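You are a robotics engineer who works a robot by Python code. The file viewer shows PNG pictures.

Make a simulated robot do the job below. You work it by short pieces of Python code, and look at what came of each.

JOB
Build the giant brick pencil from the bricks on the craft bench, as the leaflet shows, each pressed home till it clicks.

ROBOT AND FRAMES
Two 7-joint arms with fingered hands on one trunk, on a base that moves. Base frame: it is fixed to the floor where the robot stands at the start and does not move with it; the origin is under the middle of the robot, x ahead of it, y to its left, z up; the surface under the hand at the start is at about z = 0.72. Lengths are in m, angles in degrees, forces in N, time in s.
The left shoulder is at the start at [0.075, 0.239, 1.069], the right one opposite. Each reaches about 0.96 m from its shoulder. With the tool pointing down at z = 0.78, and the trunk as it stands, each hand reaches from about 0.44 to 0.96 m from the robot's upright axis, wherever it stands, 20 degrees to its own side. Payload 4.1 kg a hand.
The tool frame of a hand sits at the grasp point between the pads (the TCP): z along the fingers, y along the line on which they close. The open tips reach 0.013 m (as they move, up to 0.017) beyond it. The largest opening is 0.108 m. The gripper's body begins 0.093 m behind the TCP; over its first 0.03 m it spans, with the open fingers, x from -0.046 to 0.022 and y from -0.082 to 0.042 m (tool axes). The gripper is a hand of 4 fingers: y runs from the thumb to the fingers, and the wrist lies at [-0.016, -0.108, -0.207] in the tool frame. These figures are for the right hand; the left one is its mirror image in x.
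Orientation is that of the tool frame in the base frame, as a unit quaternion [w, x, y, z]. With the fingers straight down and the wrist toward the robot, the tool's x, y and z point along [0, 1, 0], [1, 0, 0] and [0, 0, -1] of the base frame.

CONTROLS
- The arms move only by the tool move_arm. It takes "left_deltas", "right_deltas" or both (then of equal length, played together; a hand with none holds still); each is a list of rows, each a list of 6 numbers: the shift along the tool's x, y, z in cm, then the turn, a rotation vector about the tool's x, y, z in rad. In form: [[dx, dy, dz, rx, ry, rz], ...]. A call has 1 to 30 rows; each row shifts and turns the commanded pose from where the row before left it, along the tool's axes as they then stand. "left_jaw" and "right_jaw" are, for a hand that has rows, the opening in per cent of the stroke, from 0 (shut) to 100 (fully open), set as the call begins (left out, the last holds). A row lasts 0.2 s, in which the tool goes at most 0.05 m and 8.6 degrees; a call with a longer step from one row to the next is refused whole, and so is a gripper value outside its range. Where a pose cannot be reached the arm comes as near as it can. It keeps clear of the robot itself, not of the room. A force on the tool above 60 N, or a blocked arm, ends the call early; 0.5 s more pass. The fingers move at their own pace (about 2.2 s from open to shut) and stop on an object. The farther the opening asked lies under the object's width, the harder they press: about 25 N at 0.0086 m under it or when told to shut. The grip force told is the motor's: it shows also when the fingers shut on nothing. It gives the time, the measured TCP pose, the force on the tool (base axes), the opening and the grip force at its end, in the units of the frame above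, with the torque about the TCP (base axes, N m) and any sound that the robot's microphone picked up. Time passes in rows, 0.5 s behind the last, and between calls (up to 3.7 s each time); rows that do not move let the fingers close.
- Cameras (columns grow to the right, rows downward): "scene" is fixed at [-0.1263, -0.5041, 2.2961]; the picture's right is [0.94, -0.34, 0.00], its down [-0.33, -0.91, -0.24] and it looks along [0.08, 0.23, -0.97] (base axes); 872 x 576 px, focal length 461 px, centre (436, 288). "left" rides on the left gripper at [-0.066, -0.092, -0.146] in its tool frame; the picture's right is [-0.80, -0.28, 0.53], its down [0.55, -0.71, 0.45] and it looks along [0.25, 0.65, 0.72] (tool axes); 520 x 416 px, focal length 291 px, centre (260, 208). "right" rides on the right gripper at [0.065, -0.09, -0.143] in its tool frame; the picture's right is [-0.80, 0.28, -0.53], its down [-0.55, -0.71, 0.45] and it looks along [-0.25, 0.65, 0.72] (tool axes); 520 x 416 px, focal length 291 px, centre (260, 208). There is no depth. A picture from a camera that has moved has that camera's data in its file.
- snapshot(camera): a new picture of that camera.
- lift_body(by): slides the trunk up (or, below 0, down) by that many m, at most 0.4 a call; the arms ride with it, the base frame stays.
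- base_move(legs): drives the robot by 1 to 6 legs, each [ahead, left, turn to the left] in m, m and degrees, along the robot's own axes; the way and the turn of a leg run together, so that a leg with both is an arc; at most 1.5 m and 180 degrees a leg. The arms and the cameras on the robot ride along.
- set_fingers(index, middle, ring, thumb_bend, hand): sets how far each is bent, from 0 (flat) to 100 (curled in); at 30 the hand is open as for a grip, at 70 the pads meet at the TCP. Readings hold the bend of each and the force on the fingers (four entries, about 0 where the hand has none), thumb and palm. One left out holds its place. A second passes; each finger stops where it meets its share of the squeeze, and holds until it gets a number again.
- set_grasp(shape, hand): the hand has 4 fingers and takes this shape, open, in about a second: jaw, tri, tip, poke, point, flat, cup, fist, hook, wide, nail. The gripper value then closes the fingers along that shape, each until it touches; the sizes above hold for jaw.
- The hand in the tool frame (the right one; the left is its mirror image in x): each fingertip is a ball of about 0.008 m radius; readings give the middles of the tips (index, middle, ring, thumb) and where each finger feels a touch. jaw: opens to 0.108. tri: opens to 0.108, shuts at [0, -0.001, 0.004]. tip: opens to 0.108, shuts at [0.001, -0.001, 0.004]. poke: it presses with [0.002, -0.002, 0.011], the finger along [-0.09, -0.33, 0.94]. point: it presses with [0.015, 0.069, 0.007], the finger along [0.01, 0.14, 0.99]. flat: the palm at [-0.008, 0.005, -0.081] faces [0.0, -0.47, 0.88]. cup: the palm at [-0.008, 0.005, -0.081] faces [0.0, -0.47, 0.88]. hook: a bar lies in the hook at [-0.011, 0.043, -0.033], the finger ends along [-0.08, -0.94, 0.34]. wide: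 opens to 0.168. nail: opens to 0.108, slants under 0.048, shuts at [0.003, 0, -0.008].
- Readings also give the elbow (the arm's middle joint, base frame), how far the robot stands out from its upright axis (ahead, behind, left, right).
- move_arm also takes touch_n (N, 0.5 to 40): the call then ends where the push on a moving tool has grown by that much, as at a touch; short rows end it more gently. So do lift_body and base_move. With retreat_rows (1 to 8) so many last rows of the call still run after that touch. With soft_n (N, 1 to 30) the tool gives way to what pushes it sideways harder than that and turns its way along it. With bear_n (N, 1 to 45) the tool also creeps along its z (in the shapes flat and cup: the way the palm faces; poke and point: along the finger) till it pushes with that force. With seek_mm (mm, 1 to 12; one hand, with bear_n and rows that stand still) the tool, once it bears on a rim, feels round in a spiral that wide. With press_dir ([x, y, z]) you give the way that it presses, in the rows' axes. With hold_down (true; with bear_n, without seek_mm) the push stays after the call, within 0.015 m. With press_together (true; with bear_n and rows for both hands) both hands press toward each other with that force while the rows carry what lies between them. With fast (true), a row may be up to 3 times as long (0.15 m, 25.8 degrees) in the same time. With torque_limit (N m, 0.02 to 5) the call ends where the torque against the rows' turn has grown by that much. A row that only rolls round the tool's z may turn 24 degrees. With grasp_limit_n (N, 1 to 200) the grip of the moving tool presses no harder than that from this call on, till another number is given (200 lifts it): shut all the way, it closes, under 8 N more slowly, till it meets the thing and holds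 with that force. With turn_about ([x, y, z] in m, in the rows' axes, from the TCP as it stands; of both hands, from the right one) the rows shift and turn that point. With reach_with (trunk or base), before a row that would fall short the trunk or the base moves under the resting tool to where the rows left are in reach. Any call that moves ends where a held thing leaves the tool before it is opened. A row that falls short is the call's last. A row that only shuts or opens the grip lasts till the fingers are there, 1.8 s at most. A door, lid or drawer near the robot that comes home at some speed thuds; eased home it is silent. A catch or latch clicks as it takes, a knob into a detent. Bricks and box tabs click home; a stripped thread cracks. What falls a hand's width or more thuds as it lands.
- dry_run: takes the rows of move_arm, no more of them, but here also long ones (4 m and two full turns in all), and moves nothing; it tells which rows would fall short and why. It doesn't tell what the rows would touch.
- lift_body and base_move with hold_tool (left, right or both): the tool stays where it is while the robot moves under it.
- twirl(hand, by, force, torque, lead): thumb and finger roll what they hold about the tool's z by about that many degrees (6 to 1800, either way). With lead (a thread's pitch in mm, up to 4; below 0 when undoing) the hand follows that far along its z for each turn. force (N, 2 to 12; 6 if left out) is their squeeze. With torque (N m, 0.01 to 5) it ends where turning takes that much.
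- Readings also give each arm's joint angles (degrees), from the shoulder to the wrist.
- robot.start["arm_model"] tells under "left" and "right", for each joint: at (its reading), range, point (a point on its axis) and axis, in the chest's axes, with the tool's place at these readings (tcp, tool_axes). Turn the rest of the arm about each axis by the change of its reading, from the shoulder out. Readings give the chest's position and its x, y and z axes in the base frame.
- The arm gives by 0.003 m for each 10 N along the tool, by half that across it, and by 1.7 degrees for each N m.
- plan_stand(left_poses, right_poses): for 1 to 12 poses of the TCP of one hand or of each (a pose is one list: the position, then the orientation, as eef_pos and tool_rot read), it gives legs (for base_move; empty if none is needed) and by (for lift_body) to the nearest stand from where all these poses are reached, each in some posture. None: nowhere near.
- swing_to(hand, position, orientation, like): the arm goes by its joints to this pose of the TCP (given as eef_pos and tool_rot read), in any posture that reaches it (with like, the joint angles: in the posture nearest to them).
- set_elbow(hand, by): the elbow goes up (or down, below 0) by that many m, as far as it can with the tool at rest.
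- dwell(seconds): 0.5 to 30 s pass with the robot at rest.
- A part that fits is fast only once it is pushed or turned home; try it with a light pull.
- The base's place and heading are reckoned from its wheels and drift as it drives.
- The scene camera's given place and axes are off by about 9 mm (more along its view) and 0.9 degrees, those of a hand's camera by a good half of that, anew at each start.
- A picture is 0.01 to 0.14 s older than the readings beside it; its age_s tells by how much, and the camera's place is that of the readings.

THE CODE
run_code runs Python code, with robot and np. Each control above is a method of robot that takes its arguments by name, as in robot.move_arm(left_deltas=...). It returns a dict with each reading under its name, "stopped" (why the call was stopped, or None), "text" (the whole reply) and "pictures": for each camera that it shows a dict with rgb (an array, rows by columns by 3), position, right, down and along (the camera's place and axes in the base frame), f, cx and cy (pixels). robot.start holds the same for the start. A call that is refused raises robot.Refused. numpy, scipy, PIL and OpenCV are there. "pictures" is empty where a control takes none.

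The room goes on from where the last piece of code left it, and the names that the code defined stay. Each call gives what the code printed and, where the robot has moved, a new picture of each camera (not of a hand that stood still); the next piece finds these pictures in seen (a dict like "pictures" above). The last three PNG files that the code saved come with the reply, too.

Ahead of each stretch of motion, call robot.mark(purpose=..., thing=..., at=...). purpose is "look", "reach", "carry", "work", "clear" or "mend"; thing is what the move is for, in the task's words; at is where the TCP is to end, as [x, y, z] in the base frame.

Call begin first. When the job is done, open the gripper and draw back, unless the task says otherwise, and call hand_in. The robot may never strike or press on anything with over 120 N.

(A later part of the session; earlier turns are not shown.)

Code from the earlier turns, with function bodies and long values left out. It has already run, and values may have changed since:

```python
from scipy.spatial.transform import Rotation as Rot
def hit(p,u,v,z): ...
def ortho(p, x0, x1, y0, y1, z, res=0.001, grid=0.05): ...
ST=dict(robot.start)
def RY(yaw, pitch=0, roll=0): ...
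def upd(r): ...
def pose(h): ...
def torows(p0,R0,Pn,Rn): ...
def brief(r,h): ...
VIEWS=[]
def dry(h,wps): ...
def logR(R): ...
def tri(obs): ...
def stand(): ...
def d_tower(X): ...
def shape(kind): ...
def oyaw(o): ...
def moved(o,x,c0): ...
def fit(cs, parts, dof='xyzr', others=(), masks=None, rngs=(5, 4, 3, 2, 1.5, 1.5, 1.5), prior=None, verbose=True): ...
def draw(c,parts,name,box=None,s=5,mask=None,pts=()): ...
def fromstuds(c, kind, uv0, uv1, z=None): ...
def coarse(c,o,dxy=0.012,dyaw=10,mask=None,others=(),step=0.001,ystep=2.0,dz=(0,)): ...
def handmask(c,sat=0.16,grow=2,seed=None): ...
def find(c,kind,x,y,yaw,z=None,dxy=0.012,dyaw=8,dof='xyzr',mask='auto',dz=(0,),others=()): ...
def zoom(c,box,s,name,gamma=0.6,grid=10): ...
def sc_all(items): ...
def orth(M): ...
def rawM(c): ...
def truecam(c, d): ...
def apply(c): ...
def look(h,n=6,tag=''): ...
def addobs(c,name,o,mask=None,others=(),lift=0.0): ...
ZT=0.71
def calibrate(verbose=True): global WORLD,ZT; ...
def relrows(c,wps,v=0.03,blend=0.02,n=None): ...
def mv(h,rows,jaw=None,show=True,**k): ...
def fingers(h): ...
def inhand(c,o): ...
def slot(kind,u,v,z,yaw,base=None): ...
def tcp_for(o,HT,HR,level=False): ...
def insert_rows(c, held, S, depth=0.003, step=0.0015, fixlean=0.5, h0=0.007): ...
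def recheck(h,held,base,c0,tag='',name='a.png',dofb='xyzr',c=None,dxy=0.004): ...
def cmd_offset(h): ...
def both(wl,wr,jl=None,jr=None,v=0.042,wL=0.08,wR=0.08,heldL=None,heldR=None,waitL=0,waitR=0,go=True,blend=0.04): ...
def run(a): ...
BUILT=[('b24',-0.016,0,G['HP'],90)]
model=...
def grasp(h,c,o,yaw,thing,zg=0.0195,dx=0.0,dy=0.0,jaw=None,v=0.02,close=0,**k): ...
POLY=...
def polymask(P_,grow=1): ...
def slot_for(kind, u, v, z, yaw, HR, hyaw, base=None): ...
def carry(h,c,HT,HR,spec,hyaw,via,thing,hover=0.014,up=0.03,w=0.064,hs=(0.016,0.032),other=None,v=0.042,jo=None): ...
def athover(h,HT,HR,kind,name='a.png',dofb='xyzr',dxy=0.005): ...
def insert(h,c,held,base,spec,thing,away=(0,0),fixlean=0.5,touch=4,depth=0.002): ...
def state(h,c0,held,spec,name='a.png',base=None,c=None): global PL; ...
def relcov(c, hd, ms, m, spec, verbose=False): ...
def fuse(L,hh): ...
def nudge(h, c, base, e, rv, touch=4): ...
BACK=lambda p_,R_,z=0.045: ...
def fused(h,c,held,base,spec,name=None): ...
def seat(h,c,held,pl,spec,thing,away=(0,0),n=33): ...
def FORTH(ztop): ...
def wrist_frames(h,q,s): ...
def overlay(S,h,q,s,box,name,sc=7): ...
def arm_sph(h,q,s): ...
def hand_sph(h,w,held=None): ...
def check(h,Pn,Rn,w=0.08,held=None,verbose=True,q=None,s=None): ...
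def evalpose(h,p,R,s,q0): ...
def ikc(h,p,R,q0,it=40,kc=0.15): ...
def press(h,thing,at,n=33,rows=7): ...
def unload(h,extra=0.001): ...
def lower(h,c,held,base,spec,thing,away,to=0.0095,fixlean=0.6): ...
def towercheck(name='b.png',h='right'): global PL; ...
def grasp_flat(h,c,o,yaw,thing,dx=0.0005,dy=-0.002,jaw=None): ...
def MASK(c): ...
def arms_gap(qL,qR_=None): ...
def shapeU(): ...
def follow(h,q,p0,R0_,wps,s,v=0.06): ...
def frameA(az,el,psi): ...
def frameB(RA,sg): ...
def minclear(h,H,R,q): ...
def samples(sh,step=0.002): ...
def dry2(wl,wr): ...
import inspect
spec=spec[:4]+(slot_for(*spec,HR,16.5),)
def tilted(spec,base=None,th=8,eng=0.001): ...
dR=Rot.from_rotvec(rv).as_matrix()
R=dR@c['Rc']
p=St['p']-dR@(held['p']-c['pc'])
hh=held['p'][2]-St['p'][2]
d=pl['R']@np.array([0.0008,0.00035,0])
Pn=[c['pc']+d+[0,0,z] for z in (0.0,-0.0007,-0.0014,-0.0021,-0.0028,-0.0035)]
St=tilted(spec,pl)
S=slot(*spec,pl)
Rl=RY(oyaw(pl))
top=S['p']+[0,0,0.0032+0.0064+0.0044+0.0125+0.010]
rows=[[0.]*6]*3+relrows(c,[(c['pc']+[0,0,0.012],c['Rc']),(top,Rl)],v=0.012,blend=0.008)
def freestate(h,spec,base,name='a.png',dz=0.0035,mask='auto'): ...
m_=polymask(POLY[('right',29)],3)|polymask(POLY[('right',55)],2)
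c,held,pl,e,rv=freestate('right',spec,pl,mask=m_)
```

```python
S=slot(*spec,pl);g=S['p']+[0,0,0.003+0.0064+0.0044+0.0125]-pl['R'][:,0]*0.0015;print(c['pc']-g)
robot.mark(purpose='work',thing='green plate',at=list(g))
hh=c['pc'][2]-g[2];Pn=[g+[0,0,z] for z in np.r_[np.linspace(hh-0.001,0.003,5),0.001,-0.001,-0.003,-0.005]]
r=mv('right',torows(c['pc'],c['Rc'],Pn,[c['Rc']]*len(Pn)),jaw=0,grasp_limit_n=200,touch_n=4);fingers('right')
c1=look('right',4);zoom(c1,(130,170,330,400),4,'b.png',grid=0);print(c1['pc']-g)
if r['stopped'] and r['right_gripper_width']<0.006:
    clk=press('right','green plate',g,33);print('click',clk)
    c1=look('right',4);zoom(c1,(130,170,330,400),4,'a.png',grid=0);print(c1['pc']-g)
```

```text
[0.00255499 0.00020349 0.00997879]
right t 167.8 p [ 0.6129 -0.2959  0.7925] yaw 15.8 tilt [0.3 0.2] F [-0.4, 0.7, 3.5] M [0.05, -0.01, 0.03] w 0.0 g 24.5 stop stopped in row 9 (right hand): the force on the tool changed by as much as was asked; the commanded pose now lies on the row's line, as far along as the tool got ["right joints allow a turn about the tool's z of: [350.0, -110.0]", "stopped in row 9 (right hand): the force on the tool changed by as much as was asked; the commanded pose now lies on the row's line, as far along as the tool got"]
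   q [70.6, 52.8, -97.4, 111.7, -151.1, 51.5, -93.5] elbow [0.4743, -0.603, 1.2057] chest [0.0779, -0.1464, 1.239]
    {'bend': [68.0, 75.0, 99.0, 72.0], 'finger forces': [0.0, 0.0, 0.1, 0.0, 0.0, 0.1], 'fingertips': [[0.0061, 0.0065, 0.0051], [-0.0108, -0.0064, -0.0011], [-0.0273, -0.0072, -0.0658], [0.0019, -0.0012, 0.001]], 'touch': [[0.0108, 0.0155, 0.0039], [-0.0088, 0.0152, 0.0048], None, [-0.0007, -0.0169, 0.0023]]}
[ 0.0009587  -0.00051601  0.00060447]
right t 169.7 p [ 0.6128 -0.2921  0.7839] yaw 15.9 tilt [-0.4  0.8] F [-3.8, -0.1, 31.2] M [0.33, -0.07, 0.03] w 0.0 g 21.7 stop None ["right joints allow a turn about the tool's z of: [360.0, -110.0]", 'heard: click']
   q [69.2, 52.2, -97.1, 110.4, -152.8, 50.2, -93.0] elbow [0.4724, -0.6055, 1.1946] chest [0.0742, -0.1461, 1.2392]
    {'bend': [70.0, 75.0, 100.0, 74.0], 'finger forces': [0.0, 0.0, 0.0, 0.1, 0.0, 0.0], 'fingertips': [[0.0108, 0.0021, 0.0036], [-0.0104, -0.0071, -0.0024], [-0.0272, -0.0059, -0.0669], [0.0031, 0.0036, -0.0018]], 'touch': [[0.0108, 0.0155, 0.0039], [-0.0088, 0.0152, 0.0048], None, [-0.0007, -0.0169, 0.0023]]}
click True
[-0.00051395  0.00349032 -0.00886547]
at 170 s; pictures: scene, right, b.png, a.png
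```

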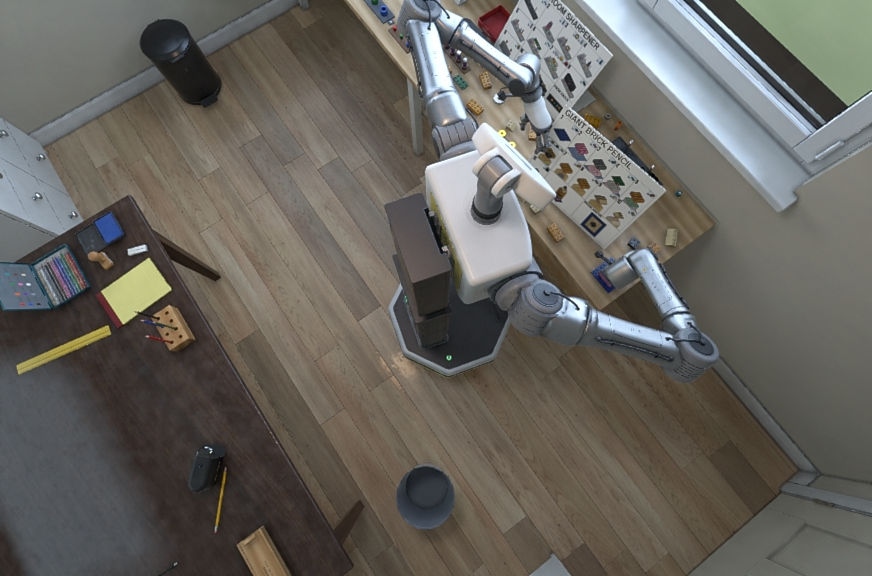

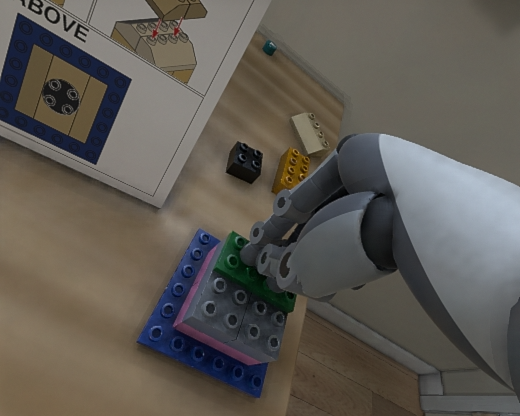

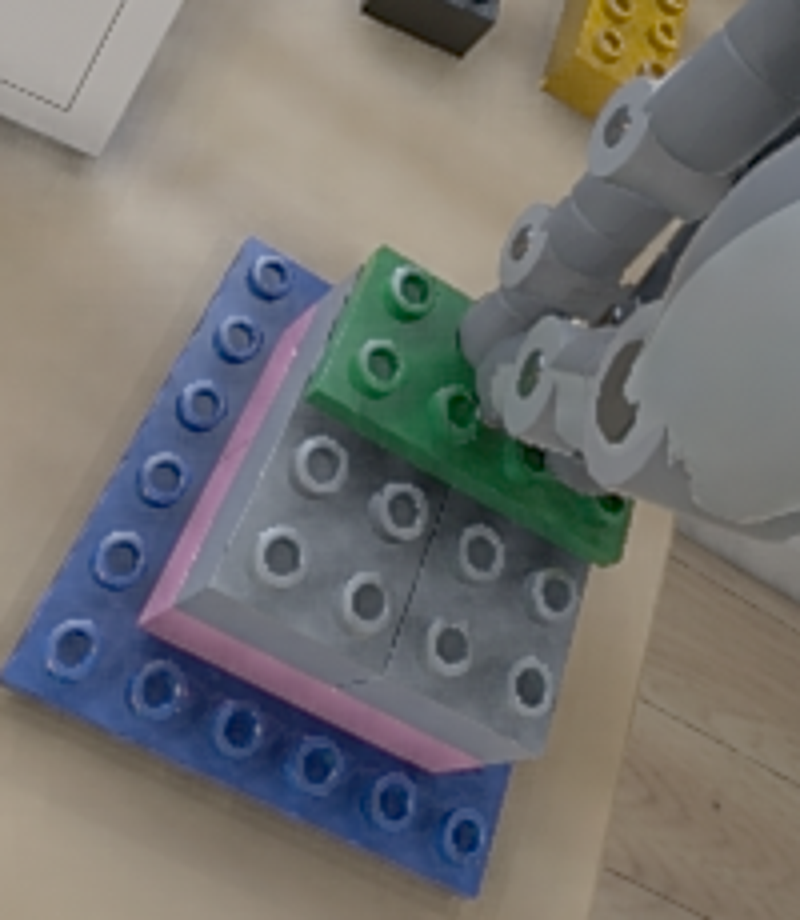

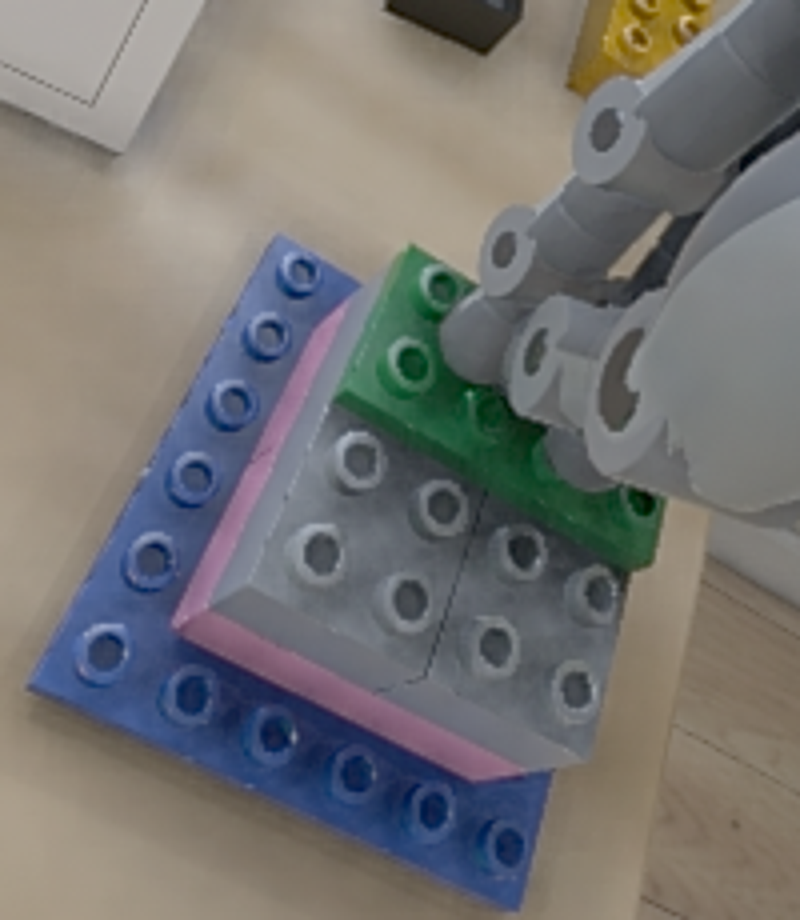

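```python
BUILT.append(spec);print(BUILT)
print(robot.start['arm_model']['left'].keys() if isinstance(robot.start['arm_model']['left'],dict) else '')
print([j['range'] for j in robot.start['arm_model']['left']['joints']] if 'joints' in robot.start['arm_model']['left'] else robot.start['arm_model']['left'])
```

```text
[('b24', -0.016, 0, 0.0064, 90), ('b24', 0.016, 0, 0.0064, 270), ('b24', 0, 0.016, 0.025599999999999998, 0), ('b24', 0, -0.016, 0.025599999999999998, 0), ('p24', 0.016, 0, 0.0448, 270)]
dict_keys(['at', 'range', 'point', 'axis', 'slides', 'tcp', 'tool_axes'])
{'at': [12.15, 70.23, 15.33, 131.85, 67.67, -94.63, 37.19], 'range': [[-66.0, 170.0], [-23.0, 147.0], [-147.0, 147.0], [2.0, 144.0], [-164.0, 164.0], [-115.0, 115.0], [-172.0, 172.0]], 'point': [[0.0663, 0.1645, 0.0007], [0.0709, 0.238, 0.0013], [0.0855, 0.3457, -0.036], [0.148, 0.5979, -0.1089], [0.2315, 0.5569, -0.0496], [0.3936, 0.4735, 0.0966], [0.427, 0.4735, 0.0528]], 'axis': [[0.001, -0.955, -0.2965], [0.9769, -0.0624, 0.2044], [-0.1277, -0.9374, 0.324], [0.4235, -0.3469, -0.8368], [-0.5829, 0.6027, -0.5449], [-0.4805, -0.7965, -0.367], [-0.606, -0.0009, 0.7955]], 'slides': [False, False, False, False, False, False, False], 'tcp': [0.503, 0.4575, -0.1098], 'tool_axes': [[-0.0004, 1.0, 0.0009], [1.0, 0.0004, 0.0052], [0.0052, 0.0009, -1.0]]}
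at 170 s; pictures: none, as the robot has not moved
```

```python
s=stand();print(s)
seeds=[ST['left_joint angles'],[12,70,15,132,68,-95,37],[60,100,-60,90,80,-40,20],[40,90,-20,100,60,-80,60],[80,100,-100,100,100,0,0],[70,60,-60,90,120,-60,90]]
for nm,p_,ys in (('green2',(0.382,0.619,ZT+0.005),(16,26,-74,106)),('oF',(0.322,0.597,ZT+0.02),(2,92,-88)),('oE',(0.476,0.587,ZT+0.02),(-3,87,-93)),('oD',(0.391,0.49,ZT+0.02),(22,112,-68)),('o22',(0.35,0.69,ZT+0.02),(0,45,90)),('red',(0.33,0.50,ZT+0.03),(0,20,45,90,-45,-70))):
    for y in ys: print(nm,y,evalpose('left',np.array(p_),RY(y),s,seeds))
print(dry('left',[(np.array([0.43,0.36,0.90]),RY(-70)),(np.array([0.382,0.60,ZT+0.11]),RY(16)),(np.array([0.382,0.619,ZT+0.002]),RY(16))]))
# earlier views of that corner
print([(v['id'],v['hand'],v['tag'],v['tcp'].round(2).tolist()) for v in VIEWS if v['hand']=='left' and v['tcp'][1]>0.3])
```

```text
(0.0702, -0.1471, np.float64(-0.028647887369217372), 0.17120000000000002)
green2 16 (53, 337, 736, [17, 94, -89, 87, 107, 18, 3])
green2 26 (46, 321, 689, [-20, 38, 31, 88, 47, -54, -7])
green2 -74 None
green2 106 (38, 237, 713, [-16, 65, -16, 89, 28, -77, 121])
oF 2 (49, 390, 746, [1, 98, -82, 91, 81, 28, 14])
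oF 92 (36, 245, 674, [-19, 29, 27, 98, -1, -79, 70])
oF -88 (27, 262, 711, [15, 77, -92, 29, -6, 86, 14])
oE -3 (57, 260, 729, [18, 90, -84, 78, 53, 18, 41])
oE 87 (44, 189, 677, [-6, 66, -23, 89, 25, -71, 110])
oE -93 None
oD 22 (34, 251, 689, [-27, 30, 25, 110, 34, -58, 6])
oD 112 (17, 147, 598, [-14, 62, -19, 109, 26, -98, 137])
oD -68 (58, 261, 729, [18, 89, -89, 70, 1, 52, 32])
o22 0 (55, 346, 730, [7, 87, -91, 57, 52, 41, 49])
o22 45 (49, 319, 686, [-17, 39, 36, 80, 37, -54, 7])
o22 90 (45, 259, 676, [-11, 38, 28, 79, 6, -70, 64])
red 0 (35, 339, 696, [-31, 30, 37, 109, 60, -65, -30])
red 20 (30, 307, 688, [-31, 24, 35, 114, 42, -62, -7])
red 45 (28, 262, 680, [-30, 21, 29, 116, 18, -64, 25])
red 90 (28, 235, 645, [-34, 59, -7, 116, 12, -82, 117])
red -45 (49, 350, 744, [7, 98, -88, 88, 30, 39, 21])
red -70 (53, 310, 738, [11, 94, -88, 75, 4, 53, 24])
every row is in reach
left fingertips at the last pose, as now bent (base frame): [[0.432, 0.62, 0.72], [0.428, 0.639, 0.72], [0.369, 0.641, 0.784], [0.337, 0.609, 0.721]]
[(1, 'left', 'start', [0.51, 0.46, 0.95]), (4, 'left', 'stand', [0.58, 0.31, 1.12]), (12, 'left', 'pink2', [0.57, 0.41, 0.8]), (14, 'left', 'the second pink brick held', [0.58, 0.4, 0.74]), (21, 'left', 'gray1', [0.39, 0.4, 0.81]), (23, 'left', 'the first grey brick held', [0.38, 0.39, 0.74]), (31, 'left', 'green1', [0.47, 0.42, 0.8]), (41, 'left', 'green1', [0.47, 0.42, 0.8]), (42, 'left', 'the first green plate down', [0.48, 0.42, 0.73]), (43, 'left', 'green1 held', [0.48, 0.42, 0.74]), (44, 'left', 'green1 held', [0.48, 0.42, 0.74]), (45, 'left', 'green1 lifted', [0.48, 0.42, 0.74]), (46, 'left', 'green1 held', [0.47, 0.42, 0.73]), (47, 'left', 'green1 lifted', [0.48, 0.42, 0.74]), (48, 'left', 'green1 slid', [0.47, 0.43, 0.74]), (49, 'left', 'green1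 side', [0.46, 0.44, 0.79]), (50, 'left', 'green1 nail', [0.46, 0.43, 0.75]), (51, 'left', 'green1 held', [0.46, 0.43, 0.72]), (52, 'left', 'green1 lifted', [0.46, 0.43, 0.76])]
at 170 s; pictures: scene
```

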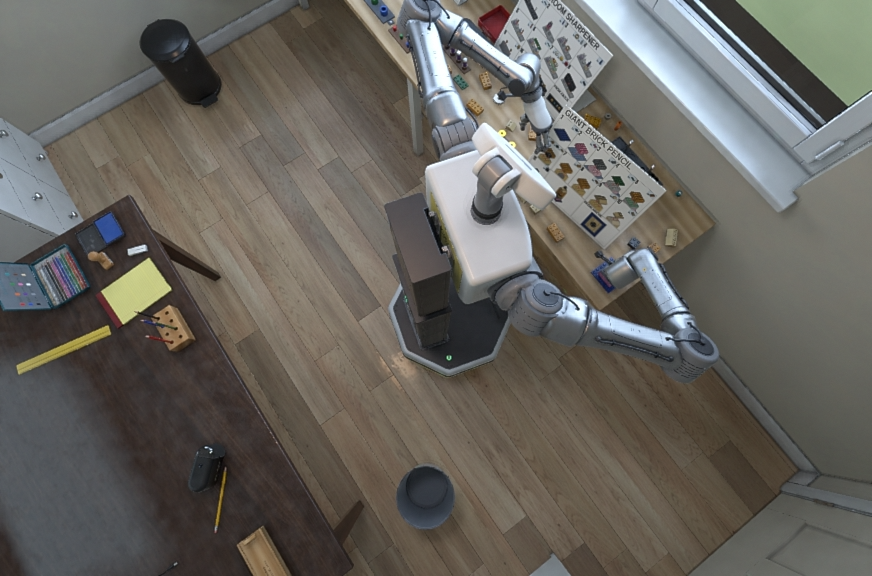

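```python
PARK=np.array([0.58,-0.495,0.86]);pR,RR=pose('right');off=cmd_offset('right');print(off)
wr=[(pR+[0,0,0.05],RR),(PARK-off,RY(16.5))]
wl=[(np.array([0.43,0.36,0.90]),RY(-68)),(np.array([0.385,0.612,ZT+0.09]),RY(16))]
a,good=both(wl,wr,jl=45,wL=0.05,wR=0.02,v=0.042);print(good)
if good:
    robot.mark(purpose='reach',thing='second green plate',at=[0.385,0.612,ZT+0.09]);r=run(a)
    cr,ms=towercheck()
    c=look('left',8,'green2');zoom(c,(0,0,520,416),2,'a.png',grid=0,gamma=0.8)
```

```text
[ 0.00063903 -0.00245264 -0.01318087]
left rows 18 margin (-28, 14) q [  57.  105. -128.   98.  108.   18.    4.] {'hand-pins': (0.032, 17, 5)}
right rows 8 margin (14, 0) q [  68.   87.  -96.  116. -132.   29. -125.] {'hand-tower': (0.017, 0, 5)}
rows 18 dry: every row is in reach
True
left t 174.4 p [0.3878 0.6092 0.8112] yaw 15.8 tilt [0. 0.] F [0.0, 0.1, 0.1] M [-0.02, 0.01, 0.0] w 0.0497 g 0.1 stop None ["left joints allow a turn about the tool's z of: [170.0, -220.0]", "right joints allow a turn about the tool's z of: [330.0, -50.0]"]
   q [-38.7, 63.7, 19.6, 96.9, 67.8, -36.9, 2.8] elbow [-0.0054, 0.4265, 1.1206] chest [0.0764, -0.1469, 1.2387]
right t 174.4 p [ 0.5794 -0.4935  0.862 ] yaw 16.2 tilt [ 0.5 -0.3] F [-0.1, 0.2, 0.7] M [0.01, -0.03, 0.01] w 0.0 g 25.1 stop None ["left joints allow a turn about the tool's z of: [170.0, -220.0]", "right joints allow a turn about the tool's z of: [330.0, -50.0]"]
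   q [79.2, 83.9, -110.3, 116.9, -141.7, 27.2, -111.4] elbow [0.3389, -0.7172, 1.3159] chest [0.0764, -0.1469, 1.2387]
p66 [ 0.6036 -0.3008  0.7205] yaw 15.35 lean [0. 0.] inl 1164/1265 rms 0.25 sd [0.09 0.09 0.17 0.05]
at 175 s; pictures: scene, right, left, b.png, a.png
```

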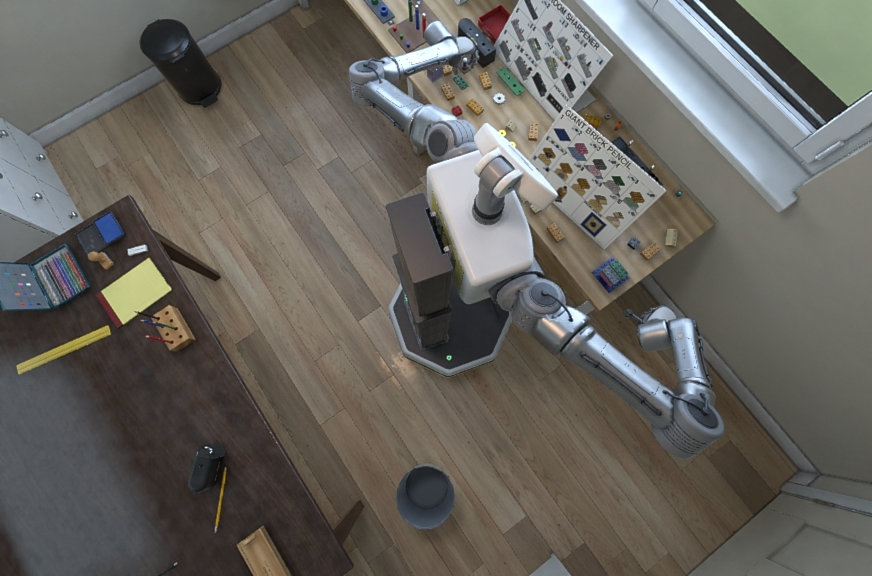

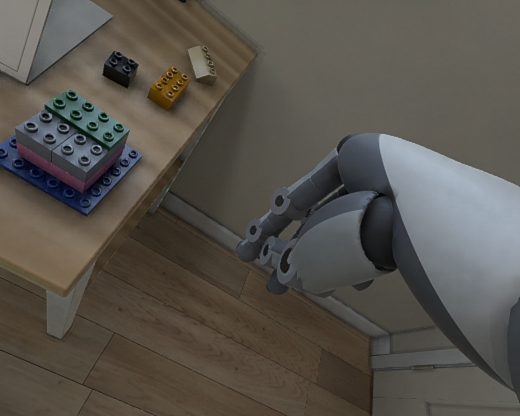

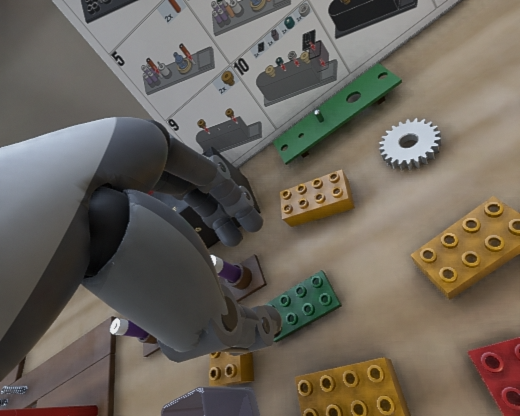

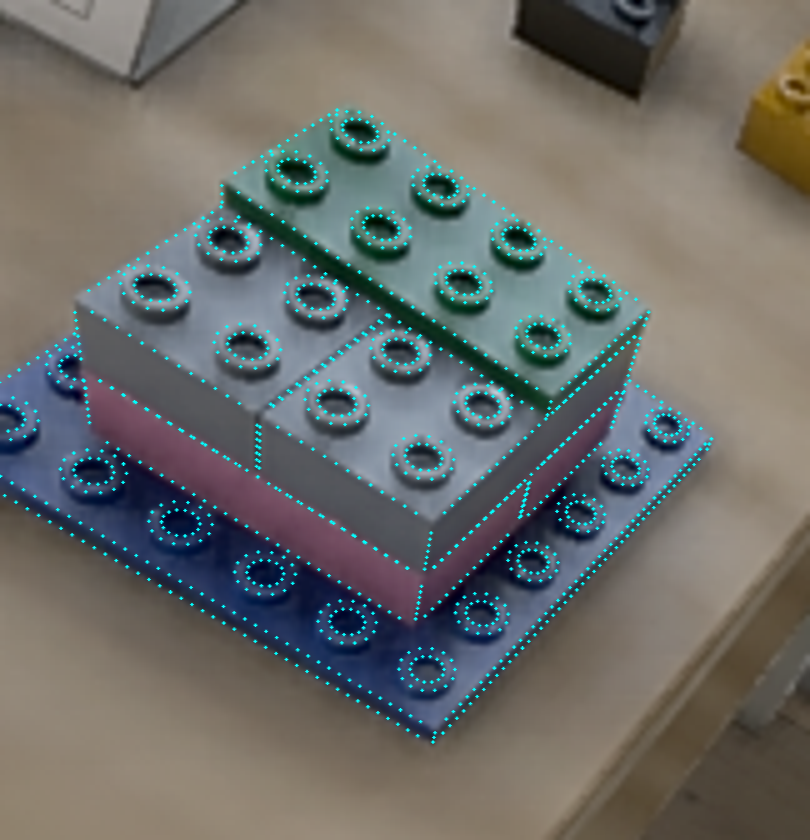

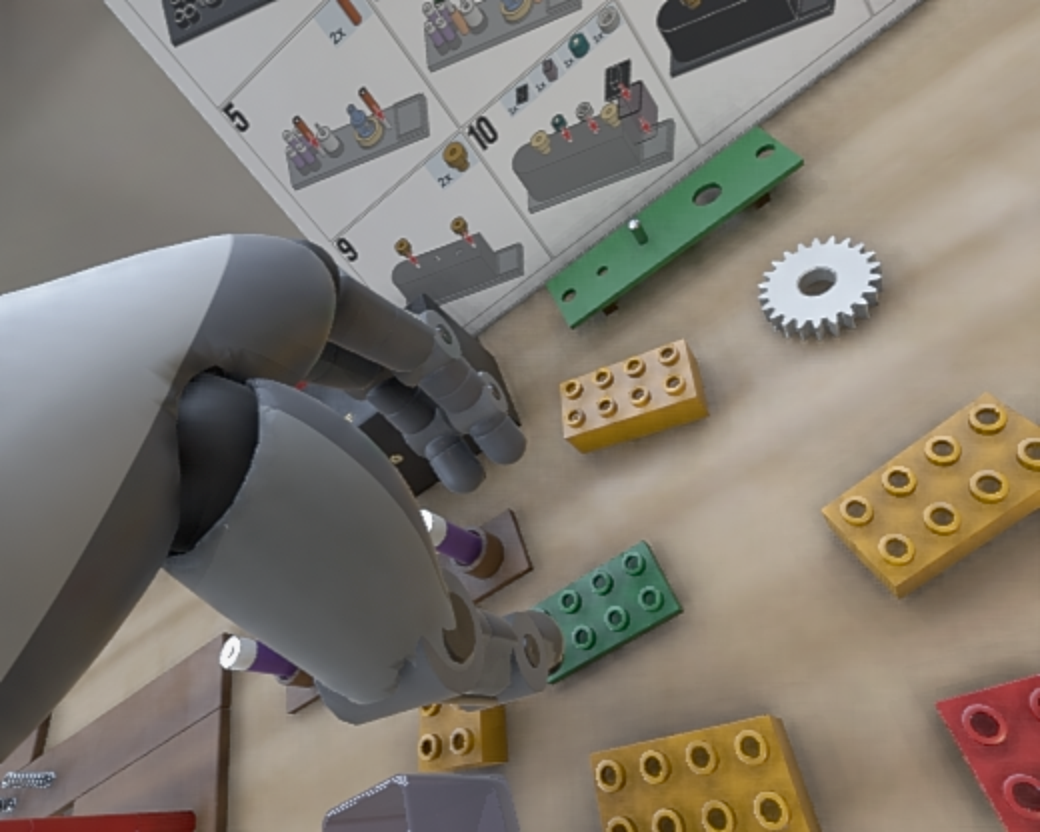

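```python
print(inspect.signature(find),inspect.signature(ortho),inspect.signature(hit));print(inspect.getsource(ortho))
m=handmask(c);m=m|polymask(POLY[('left',57)],1)
g2=find(c,'p24',0.382,0.619,106,mask=m)
oF=find(c,'b24',0.322,0.597,92,mask=m);oE=find(c,'b24',0.476,0.587,87,mask=m);oD=find(c,'b24',0.391,0.490,112.5,mask=m)
print(hit(c,(230,362),ZT+0.0192) if False else '')
draw(c,[g2,oF,oE,oD],'a.png',box=(180,130,520,416),mask=m,s=3)
```

```text
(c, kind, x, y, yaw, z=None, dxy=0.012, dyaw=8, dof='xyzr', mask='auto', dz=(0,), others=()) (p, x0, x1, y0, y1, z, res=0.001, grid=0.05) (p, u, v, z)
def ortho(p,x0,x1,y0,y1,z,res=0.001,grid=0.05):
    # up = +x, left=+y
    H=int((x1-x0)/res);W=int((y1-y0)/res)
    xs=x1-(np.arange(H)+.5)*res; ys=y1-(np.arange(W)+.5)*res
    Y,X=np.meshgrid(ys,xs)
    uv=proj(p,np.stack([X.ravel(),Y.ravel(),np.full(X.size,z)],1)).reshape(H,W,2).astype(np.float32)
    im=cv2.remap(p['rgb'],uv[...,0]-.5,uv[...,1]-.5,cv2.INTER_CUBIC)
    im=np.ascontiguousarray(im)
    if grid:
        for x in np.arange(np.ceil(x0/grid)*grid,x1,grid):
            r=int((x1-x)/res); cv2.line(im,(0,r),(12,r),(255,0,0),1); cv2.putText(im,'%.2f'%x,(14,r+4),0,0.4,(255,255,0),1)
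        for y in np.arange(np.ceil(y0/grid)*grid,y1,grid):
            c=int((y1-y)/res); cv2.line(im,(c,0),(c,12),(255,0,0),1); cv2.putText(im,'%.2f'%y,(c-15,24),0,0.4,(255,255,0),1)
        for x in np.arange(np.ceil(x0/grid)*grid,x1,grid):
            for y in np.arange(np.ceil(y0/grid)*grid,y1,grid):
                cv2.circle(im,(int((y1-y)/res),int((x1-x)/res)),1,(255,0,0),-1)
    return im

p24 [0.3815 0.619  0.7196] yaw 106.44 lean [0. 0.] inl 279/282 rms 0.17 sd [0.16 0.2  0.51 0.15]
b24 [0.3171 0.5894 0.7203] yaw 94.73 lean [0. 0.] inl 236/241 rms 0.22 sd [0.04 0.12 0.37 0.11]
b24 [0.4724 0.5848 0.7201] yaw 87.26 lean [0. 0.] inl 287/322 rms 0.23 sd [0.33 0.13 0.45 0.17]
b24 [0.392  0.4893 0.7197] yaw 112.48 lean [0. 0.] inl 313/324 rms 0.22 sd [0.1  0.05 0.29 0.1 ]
at 175 s; pictures: a.png
```

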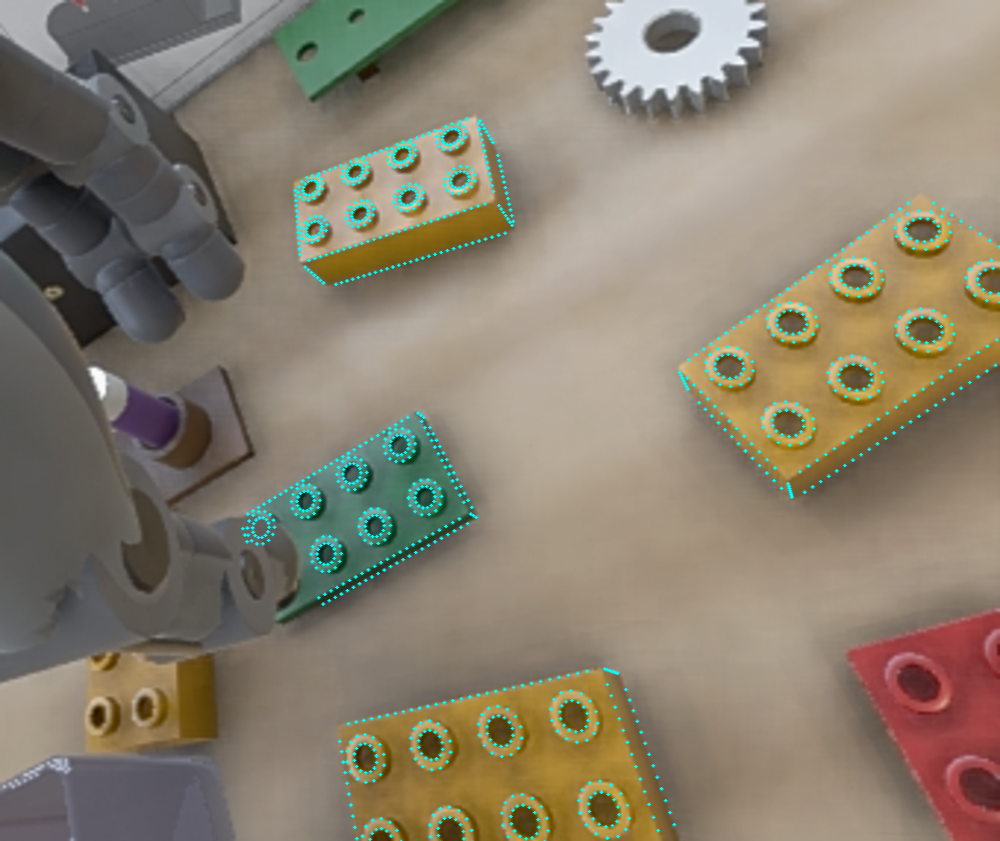

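```python
for uv in ((266,285.4),(255.5,255),(243,278)):print(hit(c,*uv,ZT+0.003).round(3))
print(hit(c,214,262,ZT+0.06).round(3))
v51=VIEWS[51];v50=VIEWS[50];print(v50['tips'],v51['tips'],v51['pc'],VIEWS[52]['tips'],VIEWS[52]['w'])
g2['p'][2]=ZT;yawg=oyaw(g2)-90;Rg=RY(yawg)
tm=(v50['tips'][0]+v50['tips'][3])/2;print('tip middle',tm)
g=g2['p']+Rg@np.array([-0.002-tm[0],0.002-tm[1],0]);print(g,yawg)
robot.mark(purpose='reach',thing='second green plate',at=list(g))
r=upd(robot.set_grasp(shape='nail',hand='left'));brief(r,'left')
c=look('left',4,'g2 nail open')
r=mv('left',relrows(c,[(g+[0,0,0.04],Rg)],n=8),jaw=39);fingers('left')
c=look('left',8,'g2 nail');zoom(c,(100,130,420,416),3,'a.png',grid=0,gamma=0.8)
```

```text
[0.406 0.649 0.724]
[0.439 0.658 0.724]
[0.42  0.674 0.724]
[0.414 0.664 0.781]
[[-0.0005  0.0272 -0.0084]
 [ 0.0091 -0.0032 -0.0503]
 [ 0.0276 -0.0086 -0.0602]
 [ 0.0013 -0.031  -0.0091]] [[-0.0021  0.0216 -0.0075]
 [ 0.0085 -0.0027 -0.0608]
 [ 0.0271 -0.0063 -0.0696]
 [ 0.     -0.0209 -0.0084]] [0.46153383 0.43412642 0.72165683] [[-0.0005  0.0198 -0.0076]
 [ 0.0085 -0.0027 -0.0608]
 [ 0.0272 -0.0051 -0.0713]
 [ 0.     -0.0209 -0.0084]] 0.0255
tip middle [ 0.0004  -0.0019  -0.00875]
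[0.38587079 0.61775274 0.72083078] 16.441962407062803
left t 175.5 p [0.3878 0.6091 0.8112] yaw 15.7 tilt [-0.1  0.1] F [0.6, 0.4, -0.4] M [-0.04, 0.0, -0.03] w 0.1008 g 0.1 stop None []
   q [-38.7, 63.6, 19.6, 97.0, 67.6, -36.8, 2.9] elbow [-0.0064, 0.4247, 1.1191] chest [0.0764, -0.147, 1.2387]
left t 178.0 p [0.3856 0.619  0.7609] yaw 16.5 tilt [ 0.3 -0. ] F [-0.2, -0.4, -0.4] M [0.0, 0.01, 0.01] w 0.0427 g 0.1 stop None ["left joints allow a turn about the tool's z of: [90.0, -200.0]"]
   q [-33.1, 61.2, 13.8, 89.8, 68.0, -34.1, -1.5] elbow [0.0082, 0.4214, 1.0902] chest [0.0764, -0.1469, 1.2387]
    {'bend': [61.0, 93.0, 95.0, 30.0], 'finger forces': [0.0, 0.0, 0.0, 0.1, 0.0, 0.2], 'fingertips': [[-0.0009, 0.0294, -0.0083], [0.0094, -0.0038, -0.0505], [0.0271, -0.0082, -0.0598], [0.001, -0.0286, -0.0089]], 'touch': [[-0.01, 0.0291, 0.0032], [0.009, 0.0291, 0.0049], None, [0.0043, -0.0347, 0.0027]]}
at 178 s; pictures: scene, left, a.png
```

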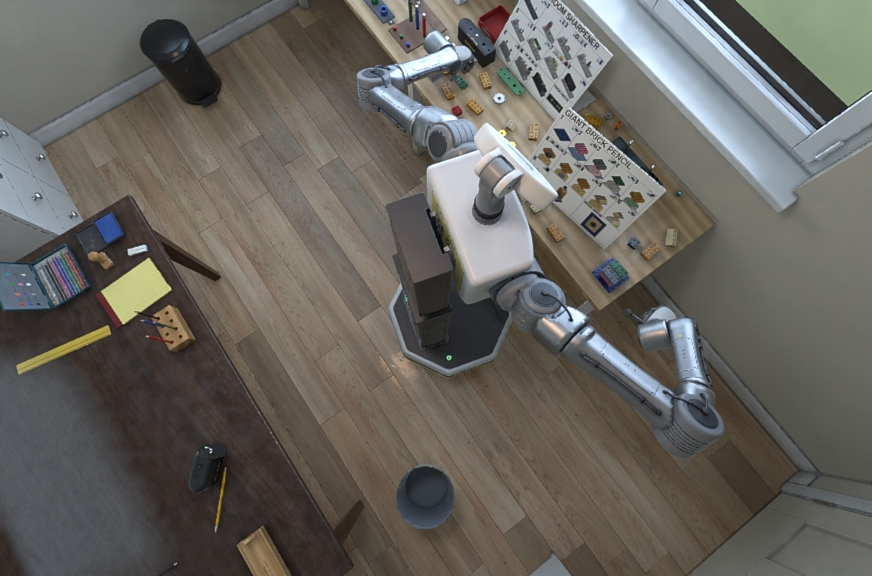

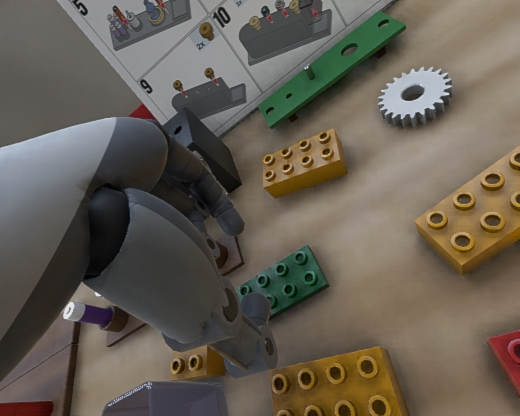

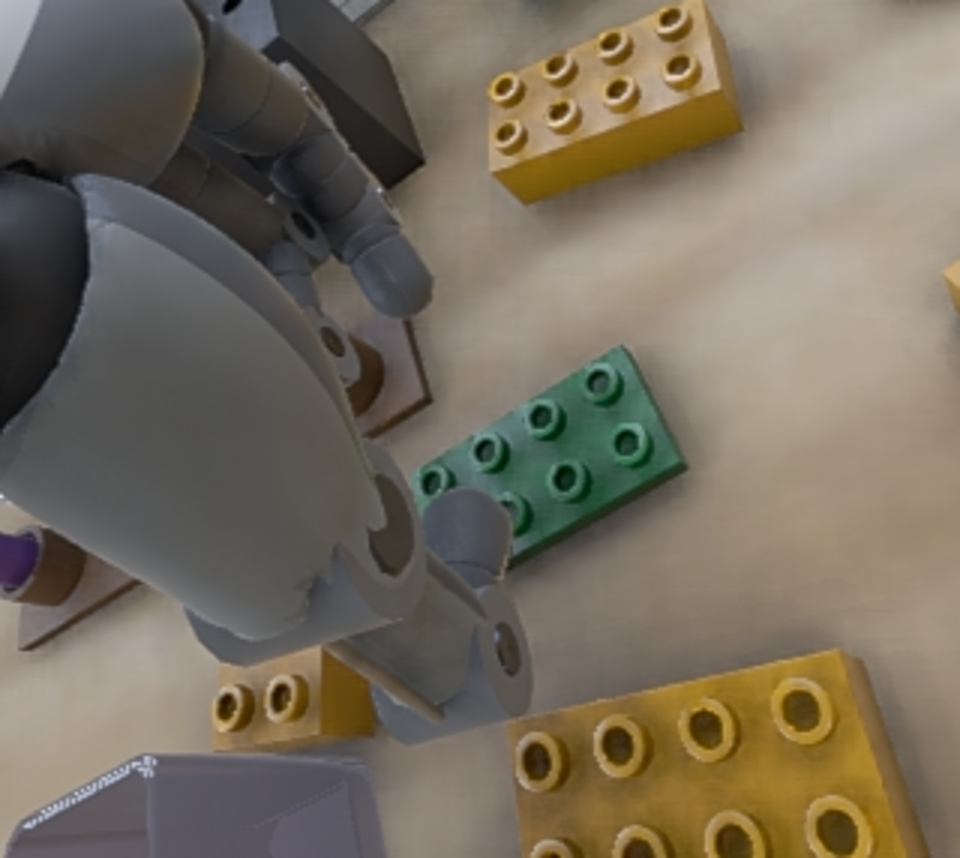

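```python
ch=[v for v in VIEWS if v['tag']=='green2'][-1]
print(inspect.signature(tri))
def tri2(pairs):
    A=np.zeros((3,3));b=np.zeros(3)
    for cc,(u,v) in pairs:
        d=cc['along']+cc['right']*(u-cc['cx'])/cc['f']+cc['down']*(v-cc['cy'])/cc['f'];d/=np.linalg.norm(d);M=np.eye(3)-np.outer(d,d);A+=M;b+=M@cc['position']
    return np.linalg.solve(A,b)
top=tri2([(ch,(117,326.5)),(c,(69.5,311.5))]);print('other pin top',top)
print('near pin top',hit(ch,210,260,top[2]))
pts=[(c['pc']+c['Rc']@np.array(t),r_) for t,r_ in (((0.009,0.012,-0.035),0.009),((0.009,0.03,-0.045),0.009),((0.009,0.028,-0.075),0.012),((0.001,-0.0286,-0.0089),0.007),((0.003,-0.043,-0.02),0.009))]
m=polymask(POLY[('left',57)],1)|handmask(c)
g2=find(c,'p24',*g2['p'][:2],oyaw(g2),mask=m,dxy=0.004,dyaw=2);oF2=find(c,'b24',*oF['p'][:2],oyaw(oF),mask=m,dxy=0.004,dyaw=2)
inhand(c,g2)
draw(c,[g2,oF2],'a.png',box=(140,150,400,416),mask=m,s=4,pts=pts)
sh=shape('b24');V=sh['V']@oF2['R'].T+oF2['p'];print(((V-c['pc'])@c['Rc']*1e3).round(1))
```

```text
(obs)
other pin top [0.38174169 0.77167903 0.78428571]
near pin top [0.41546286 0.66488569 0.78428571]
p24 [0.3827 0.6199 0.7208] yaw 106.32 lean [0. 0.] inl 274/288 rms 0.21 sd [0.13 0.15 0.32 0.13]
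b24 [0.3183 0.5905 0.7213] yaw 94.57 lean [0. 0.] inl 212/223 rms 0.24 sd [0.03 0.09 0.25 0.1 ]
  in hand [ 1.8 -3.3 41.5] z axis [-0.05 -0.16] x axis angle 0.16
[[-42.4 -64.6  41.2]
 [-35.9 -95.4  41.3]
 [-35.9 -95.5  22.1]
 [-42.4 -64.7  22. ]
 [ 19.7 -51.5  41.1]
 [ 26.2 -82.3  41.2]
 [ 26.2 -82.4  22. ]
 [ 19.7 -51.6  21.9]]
at 178 s; pictures: a.png
```

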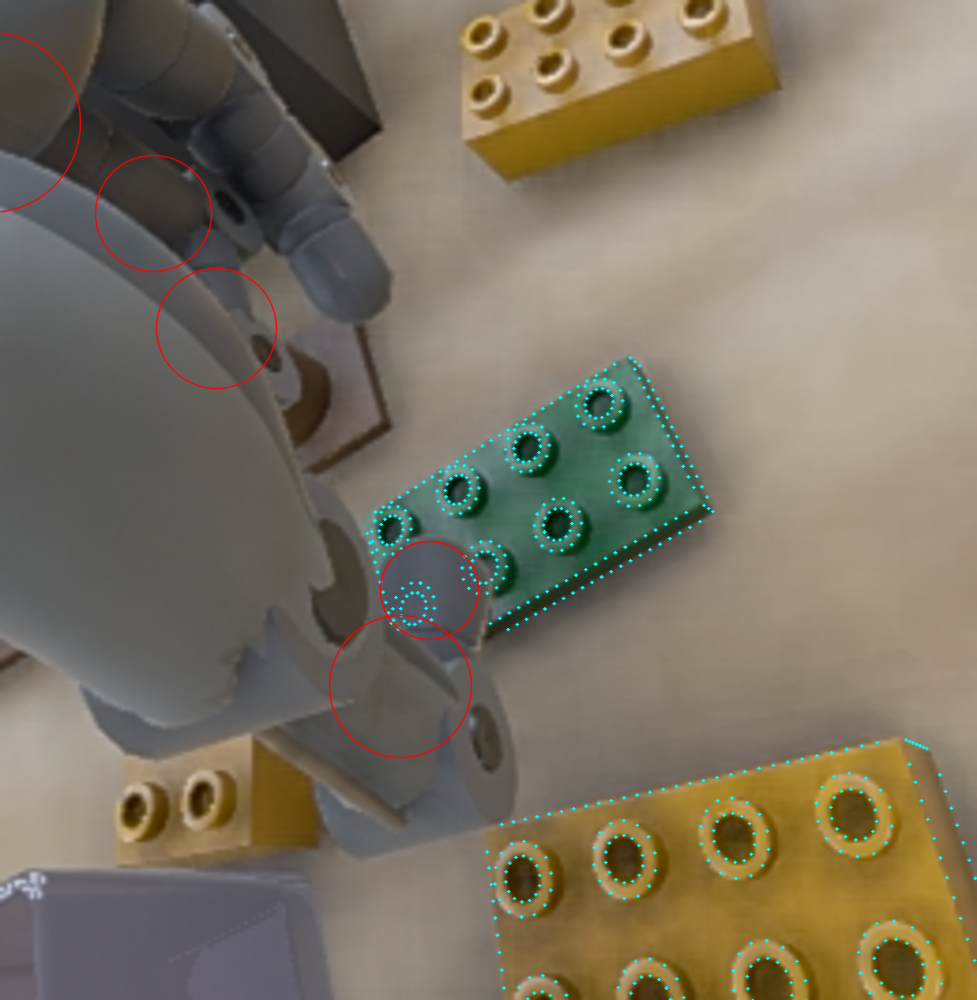

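```python
zs=[0.005,0.010,0.015,0.020,0.025,0.030,0.034,0.037,0.039,0.041,0.043,0.045]
Pn=[c['pc']-[0,0,z] for z in zs]
r=mv('left',torows(c['pc'],c['Rc'],Pn,[c['Rc']]*len(Pn)),touch_n=3);fingers('left')
c1=look('left',6,'g2 down');print(c1['pc'],c['pc']-c1['pc']);zoom(c1,(100,130,420,416),3,'b.png',grid=0,gamma=0.8)
if c['pc'][2]-c1['pc'][2]>0.0375:
    r=mv('left',[[0]*6]*6,jaw=0,grasp_limit_n=5,bear_n=3);fingers('left')
    c2=look('left',8,'g2 held');m=MASK(c2);q=coarse(c2,g2,0.005,6,m,step=0.0005,ystep=1);q=fit(c2,q,'xyzrt',masks=m,rngs=(2,2,1.5,1.5,1.5));HT,HR=inhand(c2,q);draw(c2,[q],'a.png',mask=m,s=7)
```

```text
left t 180.6 p [0.3849 0.6175 0.7269] yaw 16.5 tilt [ 0.3 -0.1] F [0.4, 0.5, 0.6] M [-0.03, 0.05, 0.02] w 0.0426 g 0.1 stop stopped in row 9 (left hand): the force on the tool changed by as much as was asked; the commanded pose now lies on the row's line, as far along as the tool got ["left joints allow a turn about the tool's z of: [80.0, -180.0]", "stopped in row 9 (left hand): the force on the tool changed by as much as was asked; the commanded pose now lies on the row's line, as far along as the tool got"]
   q [-29.5, 59.0, 10.3, 85.3, 68.1, -32.3, -4.6] elbow [0.0209, 0.412, 1.0724] chest [0.0764, -0.1471, 1.2387]
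    {'bend': [61.0, 93.0, 95.0, 30.0], 'finger forces': [0.1, 0.0, 0.0, 0.0, 1.1, 0.1], 'fingertips': [[-0.0009, 0.0294, -0.0083], [0.0094, -0.0038, -0.0505], [0.0271, -0.0082, -0.0598], [0.001, -0.0286, -0.0089]], 'touch': [None, None, None, [0.0049, -0.0549, -0.0118]]}
[0.38656453 0.61794589 0.72710947] [-0.00006606  0.00121261  0.03517809]
at 181 s; pictures: scene, left, b.png
```

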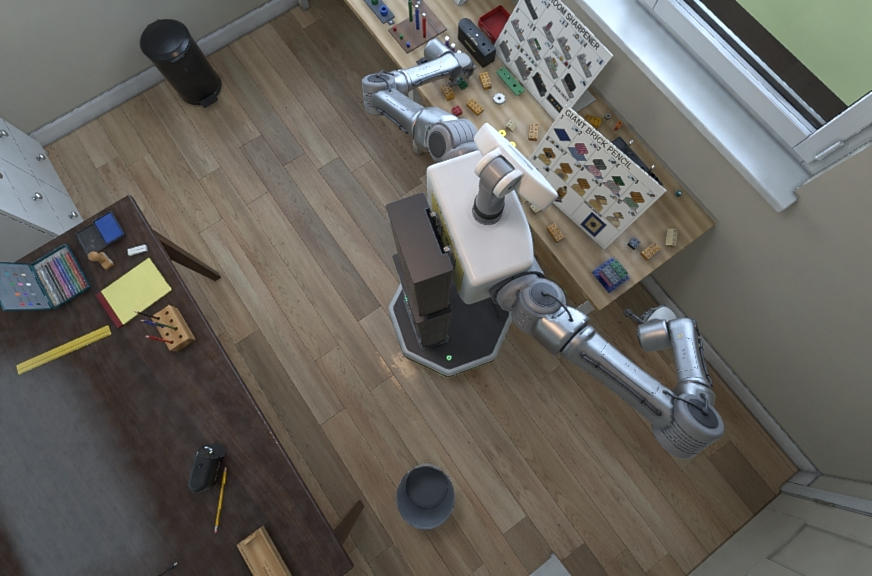

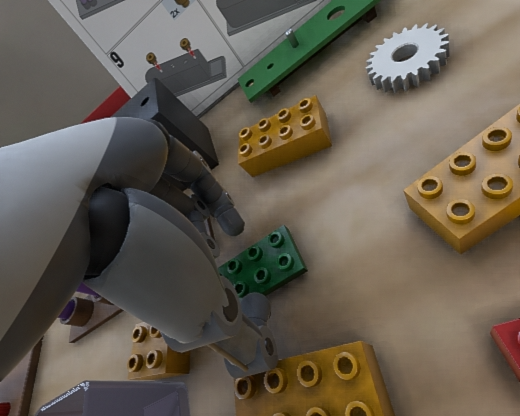

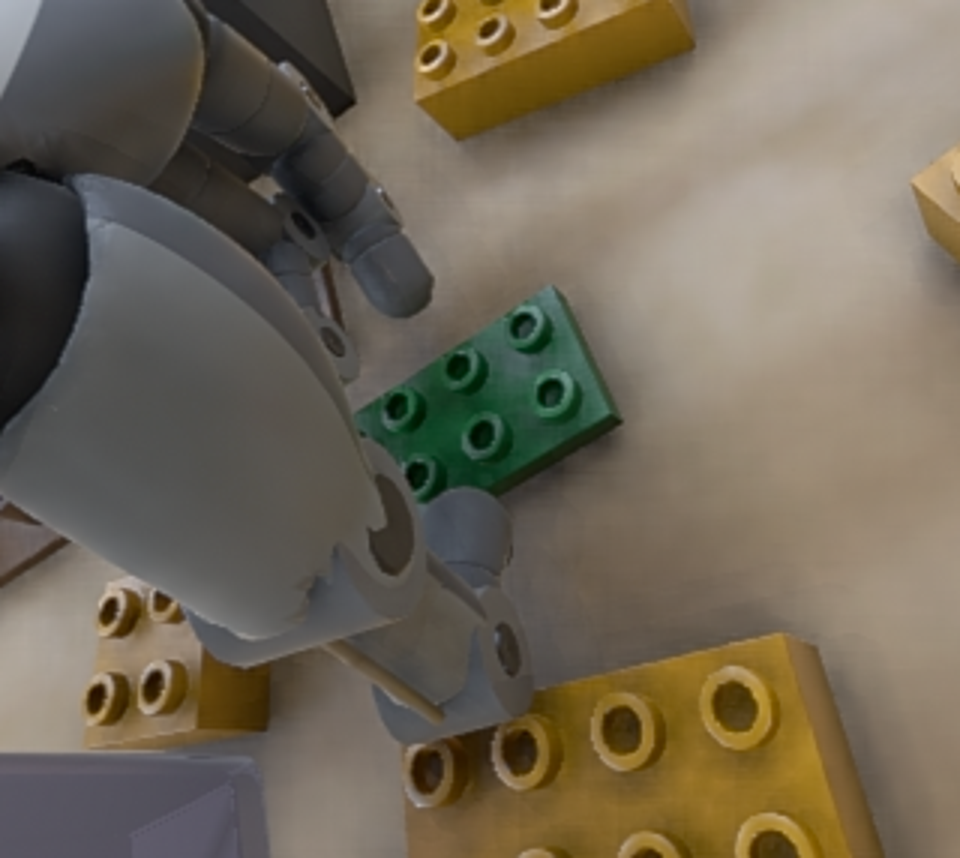

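```python
d=c1['Rc']@[0,0.0005,0]
Pn=[c1['pc']+d-[0,0,z] for z in (-0.0005,-0.0005,0.0015,0.0035,0.005,0.0065,0.008,0.0095)]
r=mv('left',torows(c1['pc'],c1['Rc'],Pn,[c1['Rc']]*len(Pn)),jaw=34,touch_n=3);fingers('left')
c1=look('left',6,'g2 down');print(c1['pc'],c['pc']-c1['pc']);zoom(c1,(100,130,420,416),3,'b.png',grid=0,gamma=0.8)
tt=r['left_touch'][3]
if c['pc'][2]-c1['pc'][2]>0.039 and (tt is None or tt[1]>-0.045):
    r=mv('left',[[0]*6]*6,jaw=0,grasp_limit_n=5,bear_n=3);fingers('left')
    c2=look('left',8,'g2 held');m=MASK(c2);q=coarse(c2,g2,0.005,6,m,step=0.0005,ystep=1);q=fit(c2,q,'xyzrt',masks=m,rngs=(2,2,1.5,1.5,1.5));HT,HR=inhand(c2,q);draw(c2,[q],'a.png',mask=m,s=7)
```

```text
left t 185.3 p [0.3873 0.6194 0.7207] yaw 16.5 tilt [ 0.2 -0.1] F [0.3, -0.9, 1.7] M [-0.01, -0.04, 0.02] w 0.0369 g 0.0 stop stopped in row 8 (left hand): the force on the tool changed by as much as was asked; the commanded pose now lies on the row's line, as far along as the tool got ["left joints allow a turn about the tool's z of: [70.0, -180.0]", "stopped in row 8 (left hand): the force on the tool changed by as much as was asked; the commanded pose now lies on the row's line, as far along as the tool got"]
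   q [-28.9, 58.6, 9.8, 84.4, 68.3, -31.7, -5.4] elbow [0.0207, 0.4122, 1.067] chest [0.0764, -0.1471, 1.2387]
    {'bend': [64.0, 93.0, 95.0, 29.0], 'finger forces': [1.1, 0.1, 0.1, 0.2, 0.1, 0.0], 'fingertips': [[-0.0016, 0.0261, -0.0085], [0.0094, -0.0038, -0.0505], [0.0271, -0.0082, -0.0598], [0.0008, -0.027, -0.0096]], 'touch': [[-0.0035, 0.0235, 0.0011], None, None, None]}
[0.38557247 0.61787295 0.7209295 ] [0.00092601 0.00128554 0.04135805]
left t 188.3 p [0.3865 0.619  0.7221] yaw 16.7 tilt [ 0.1 -0.1] F [1.7, 0.8, 3.1] M [0.0, 0.01, 0.04] w 0.0257 g 5.1 stop None ["left joints allow a turn about the tool's z of: [70.0, -180.0]"]
   q [-28.8, 58.6, 9.8, 84.4, 68.3, -31.8, -5.4] elbow [0.0207, 0.4122, 1.067] chest [0.0764, -0.1474, 1.2387]
    {'bend': [70.0, 100.0, 100.0, 29.0], 'finger forces': [5.5, 0.0, 0.0, 0.0, 4.1, 0.0], 'fingertips': [[-0.002, 0.0199, -0.0076], [0.0091, -0.0026, -0.0617], [0.0266, -0.0058, -0.0696], [0.0, -0.0211, -0.0091]], 'touch': [[-0.002, 0.0158, -0.0047], None, None, [0.0011, -0.0159, -0.003]]}
p24 [0.3843 0.6192 0.7199] yaw 107.67 lean [-0.32 -0.25] inl 180/189 rms 0.18 sd [0.25 0.24 0.43 0.39 0.45 0.23]
  in hand [ 1.5 -0.7  1.6] z axis [-0.24 -0.56] x axis angle -1.07
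at 189 s; pictures: scene, left, b.png, a.png
```

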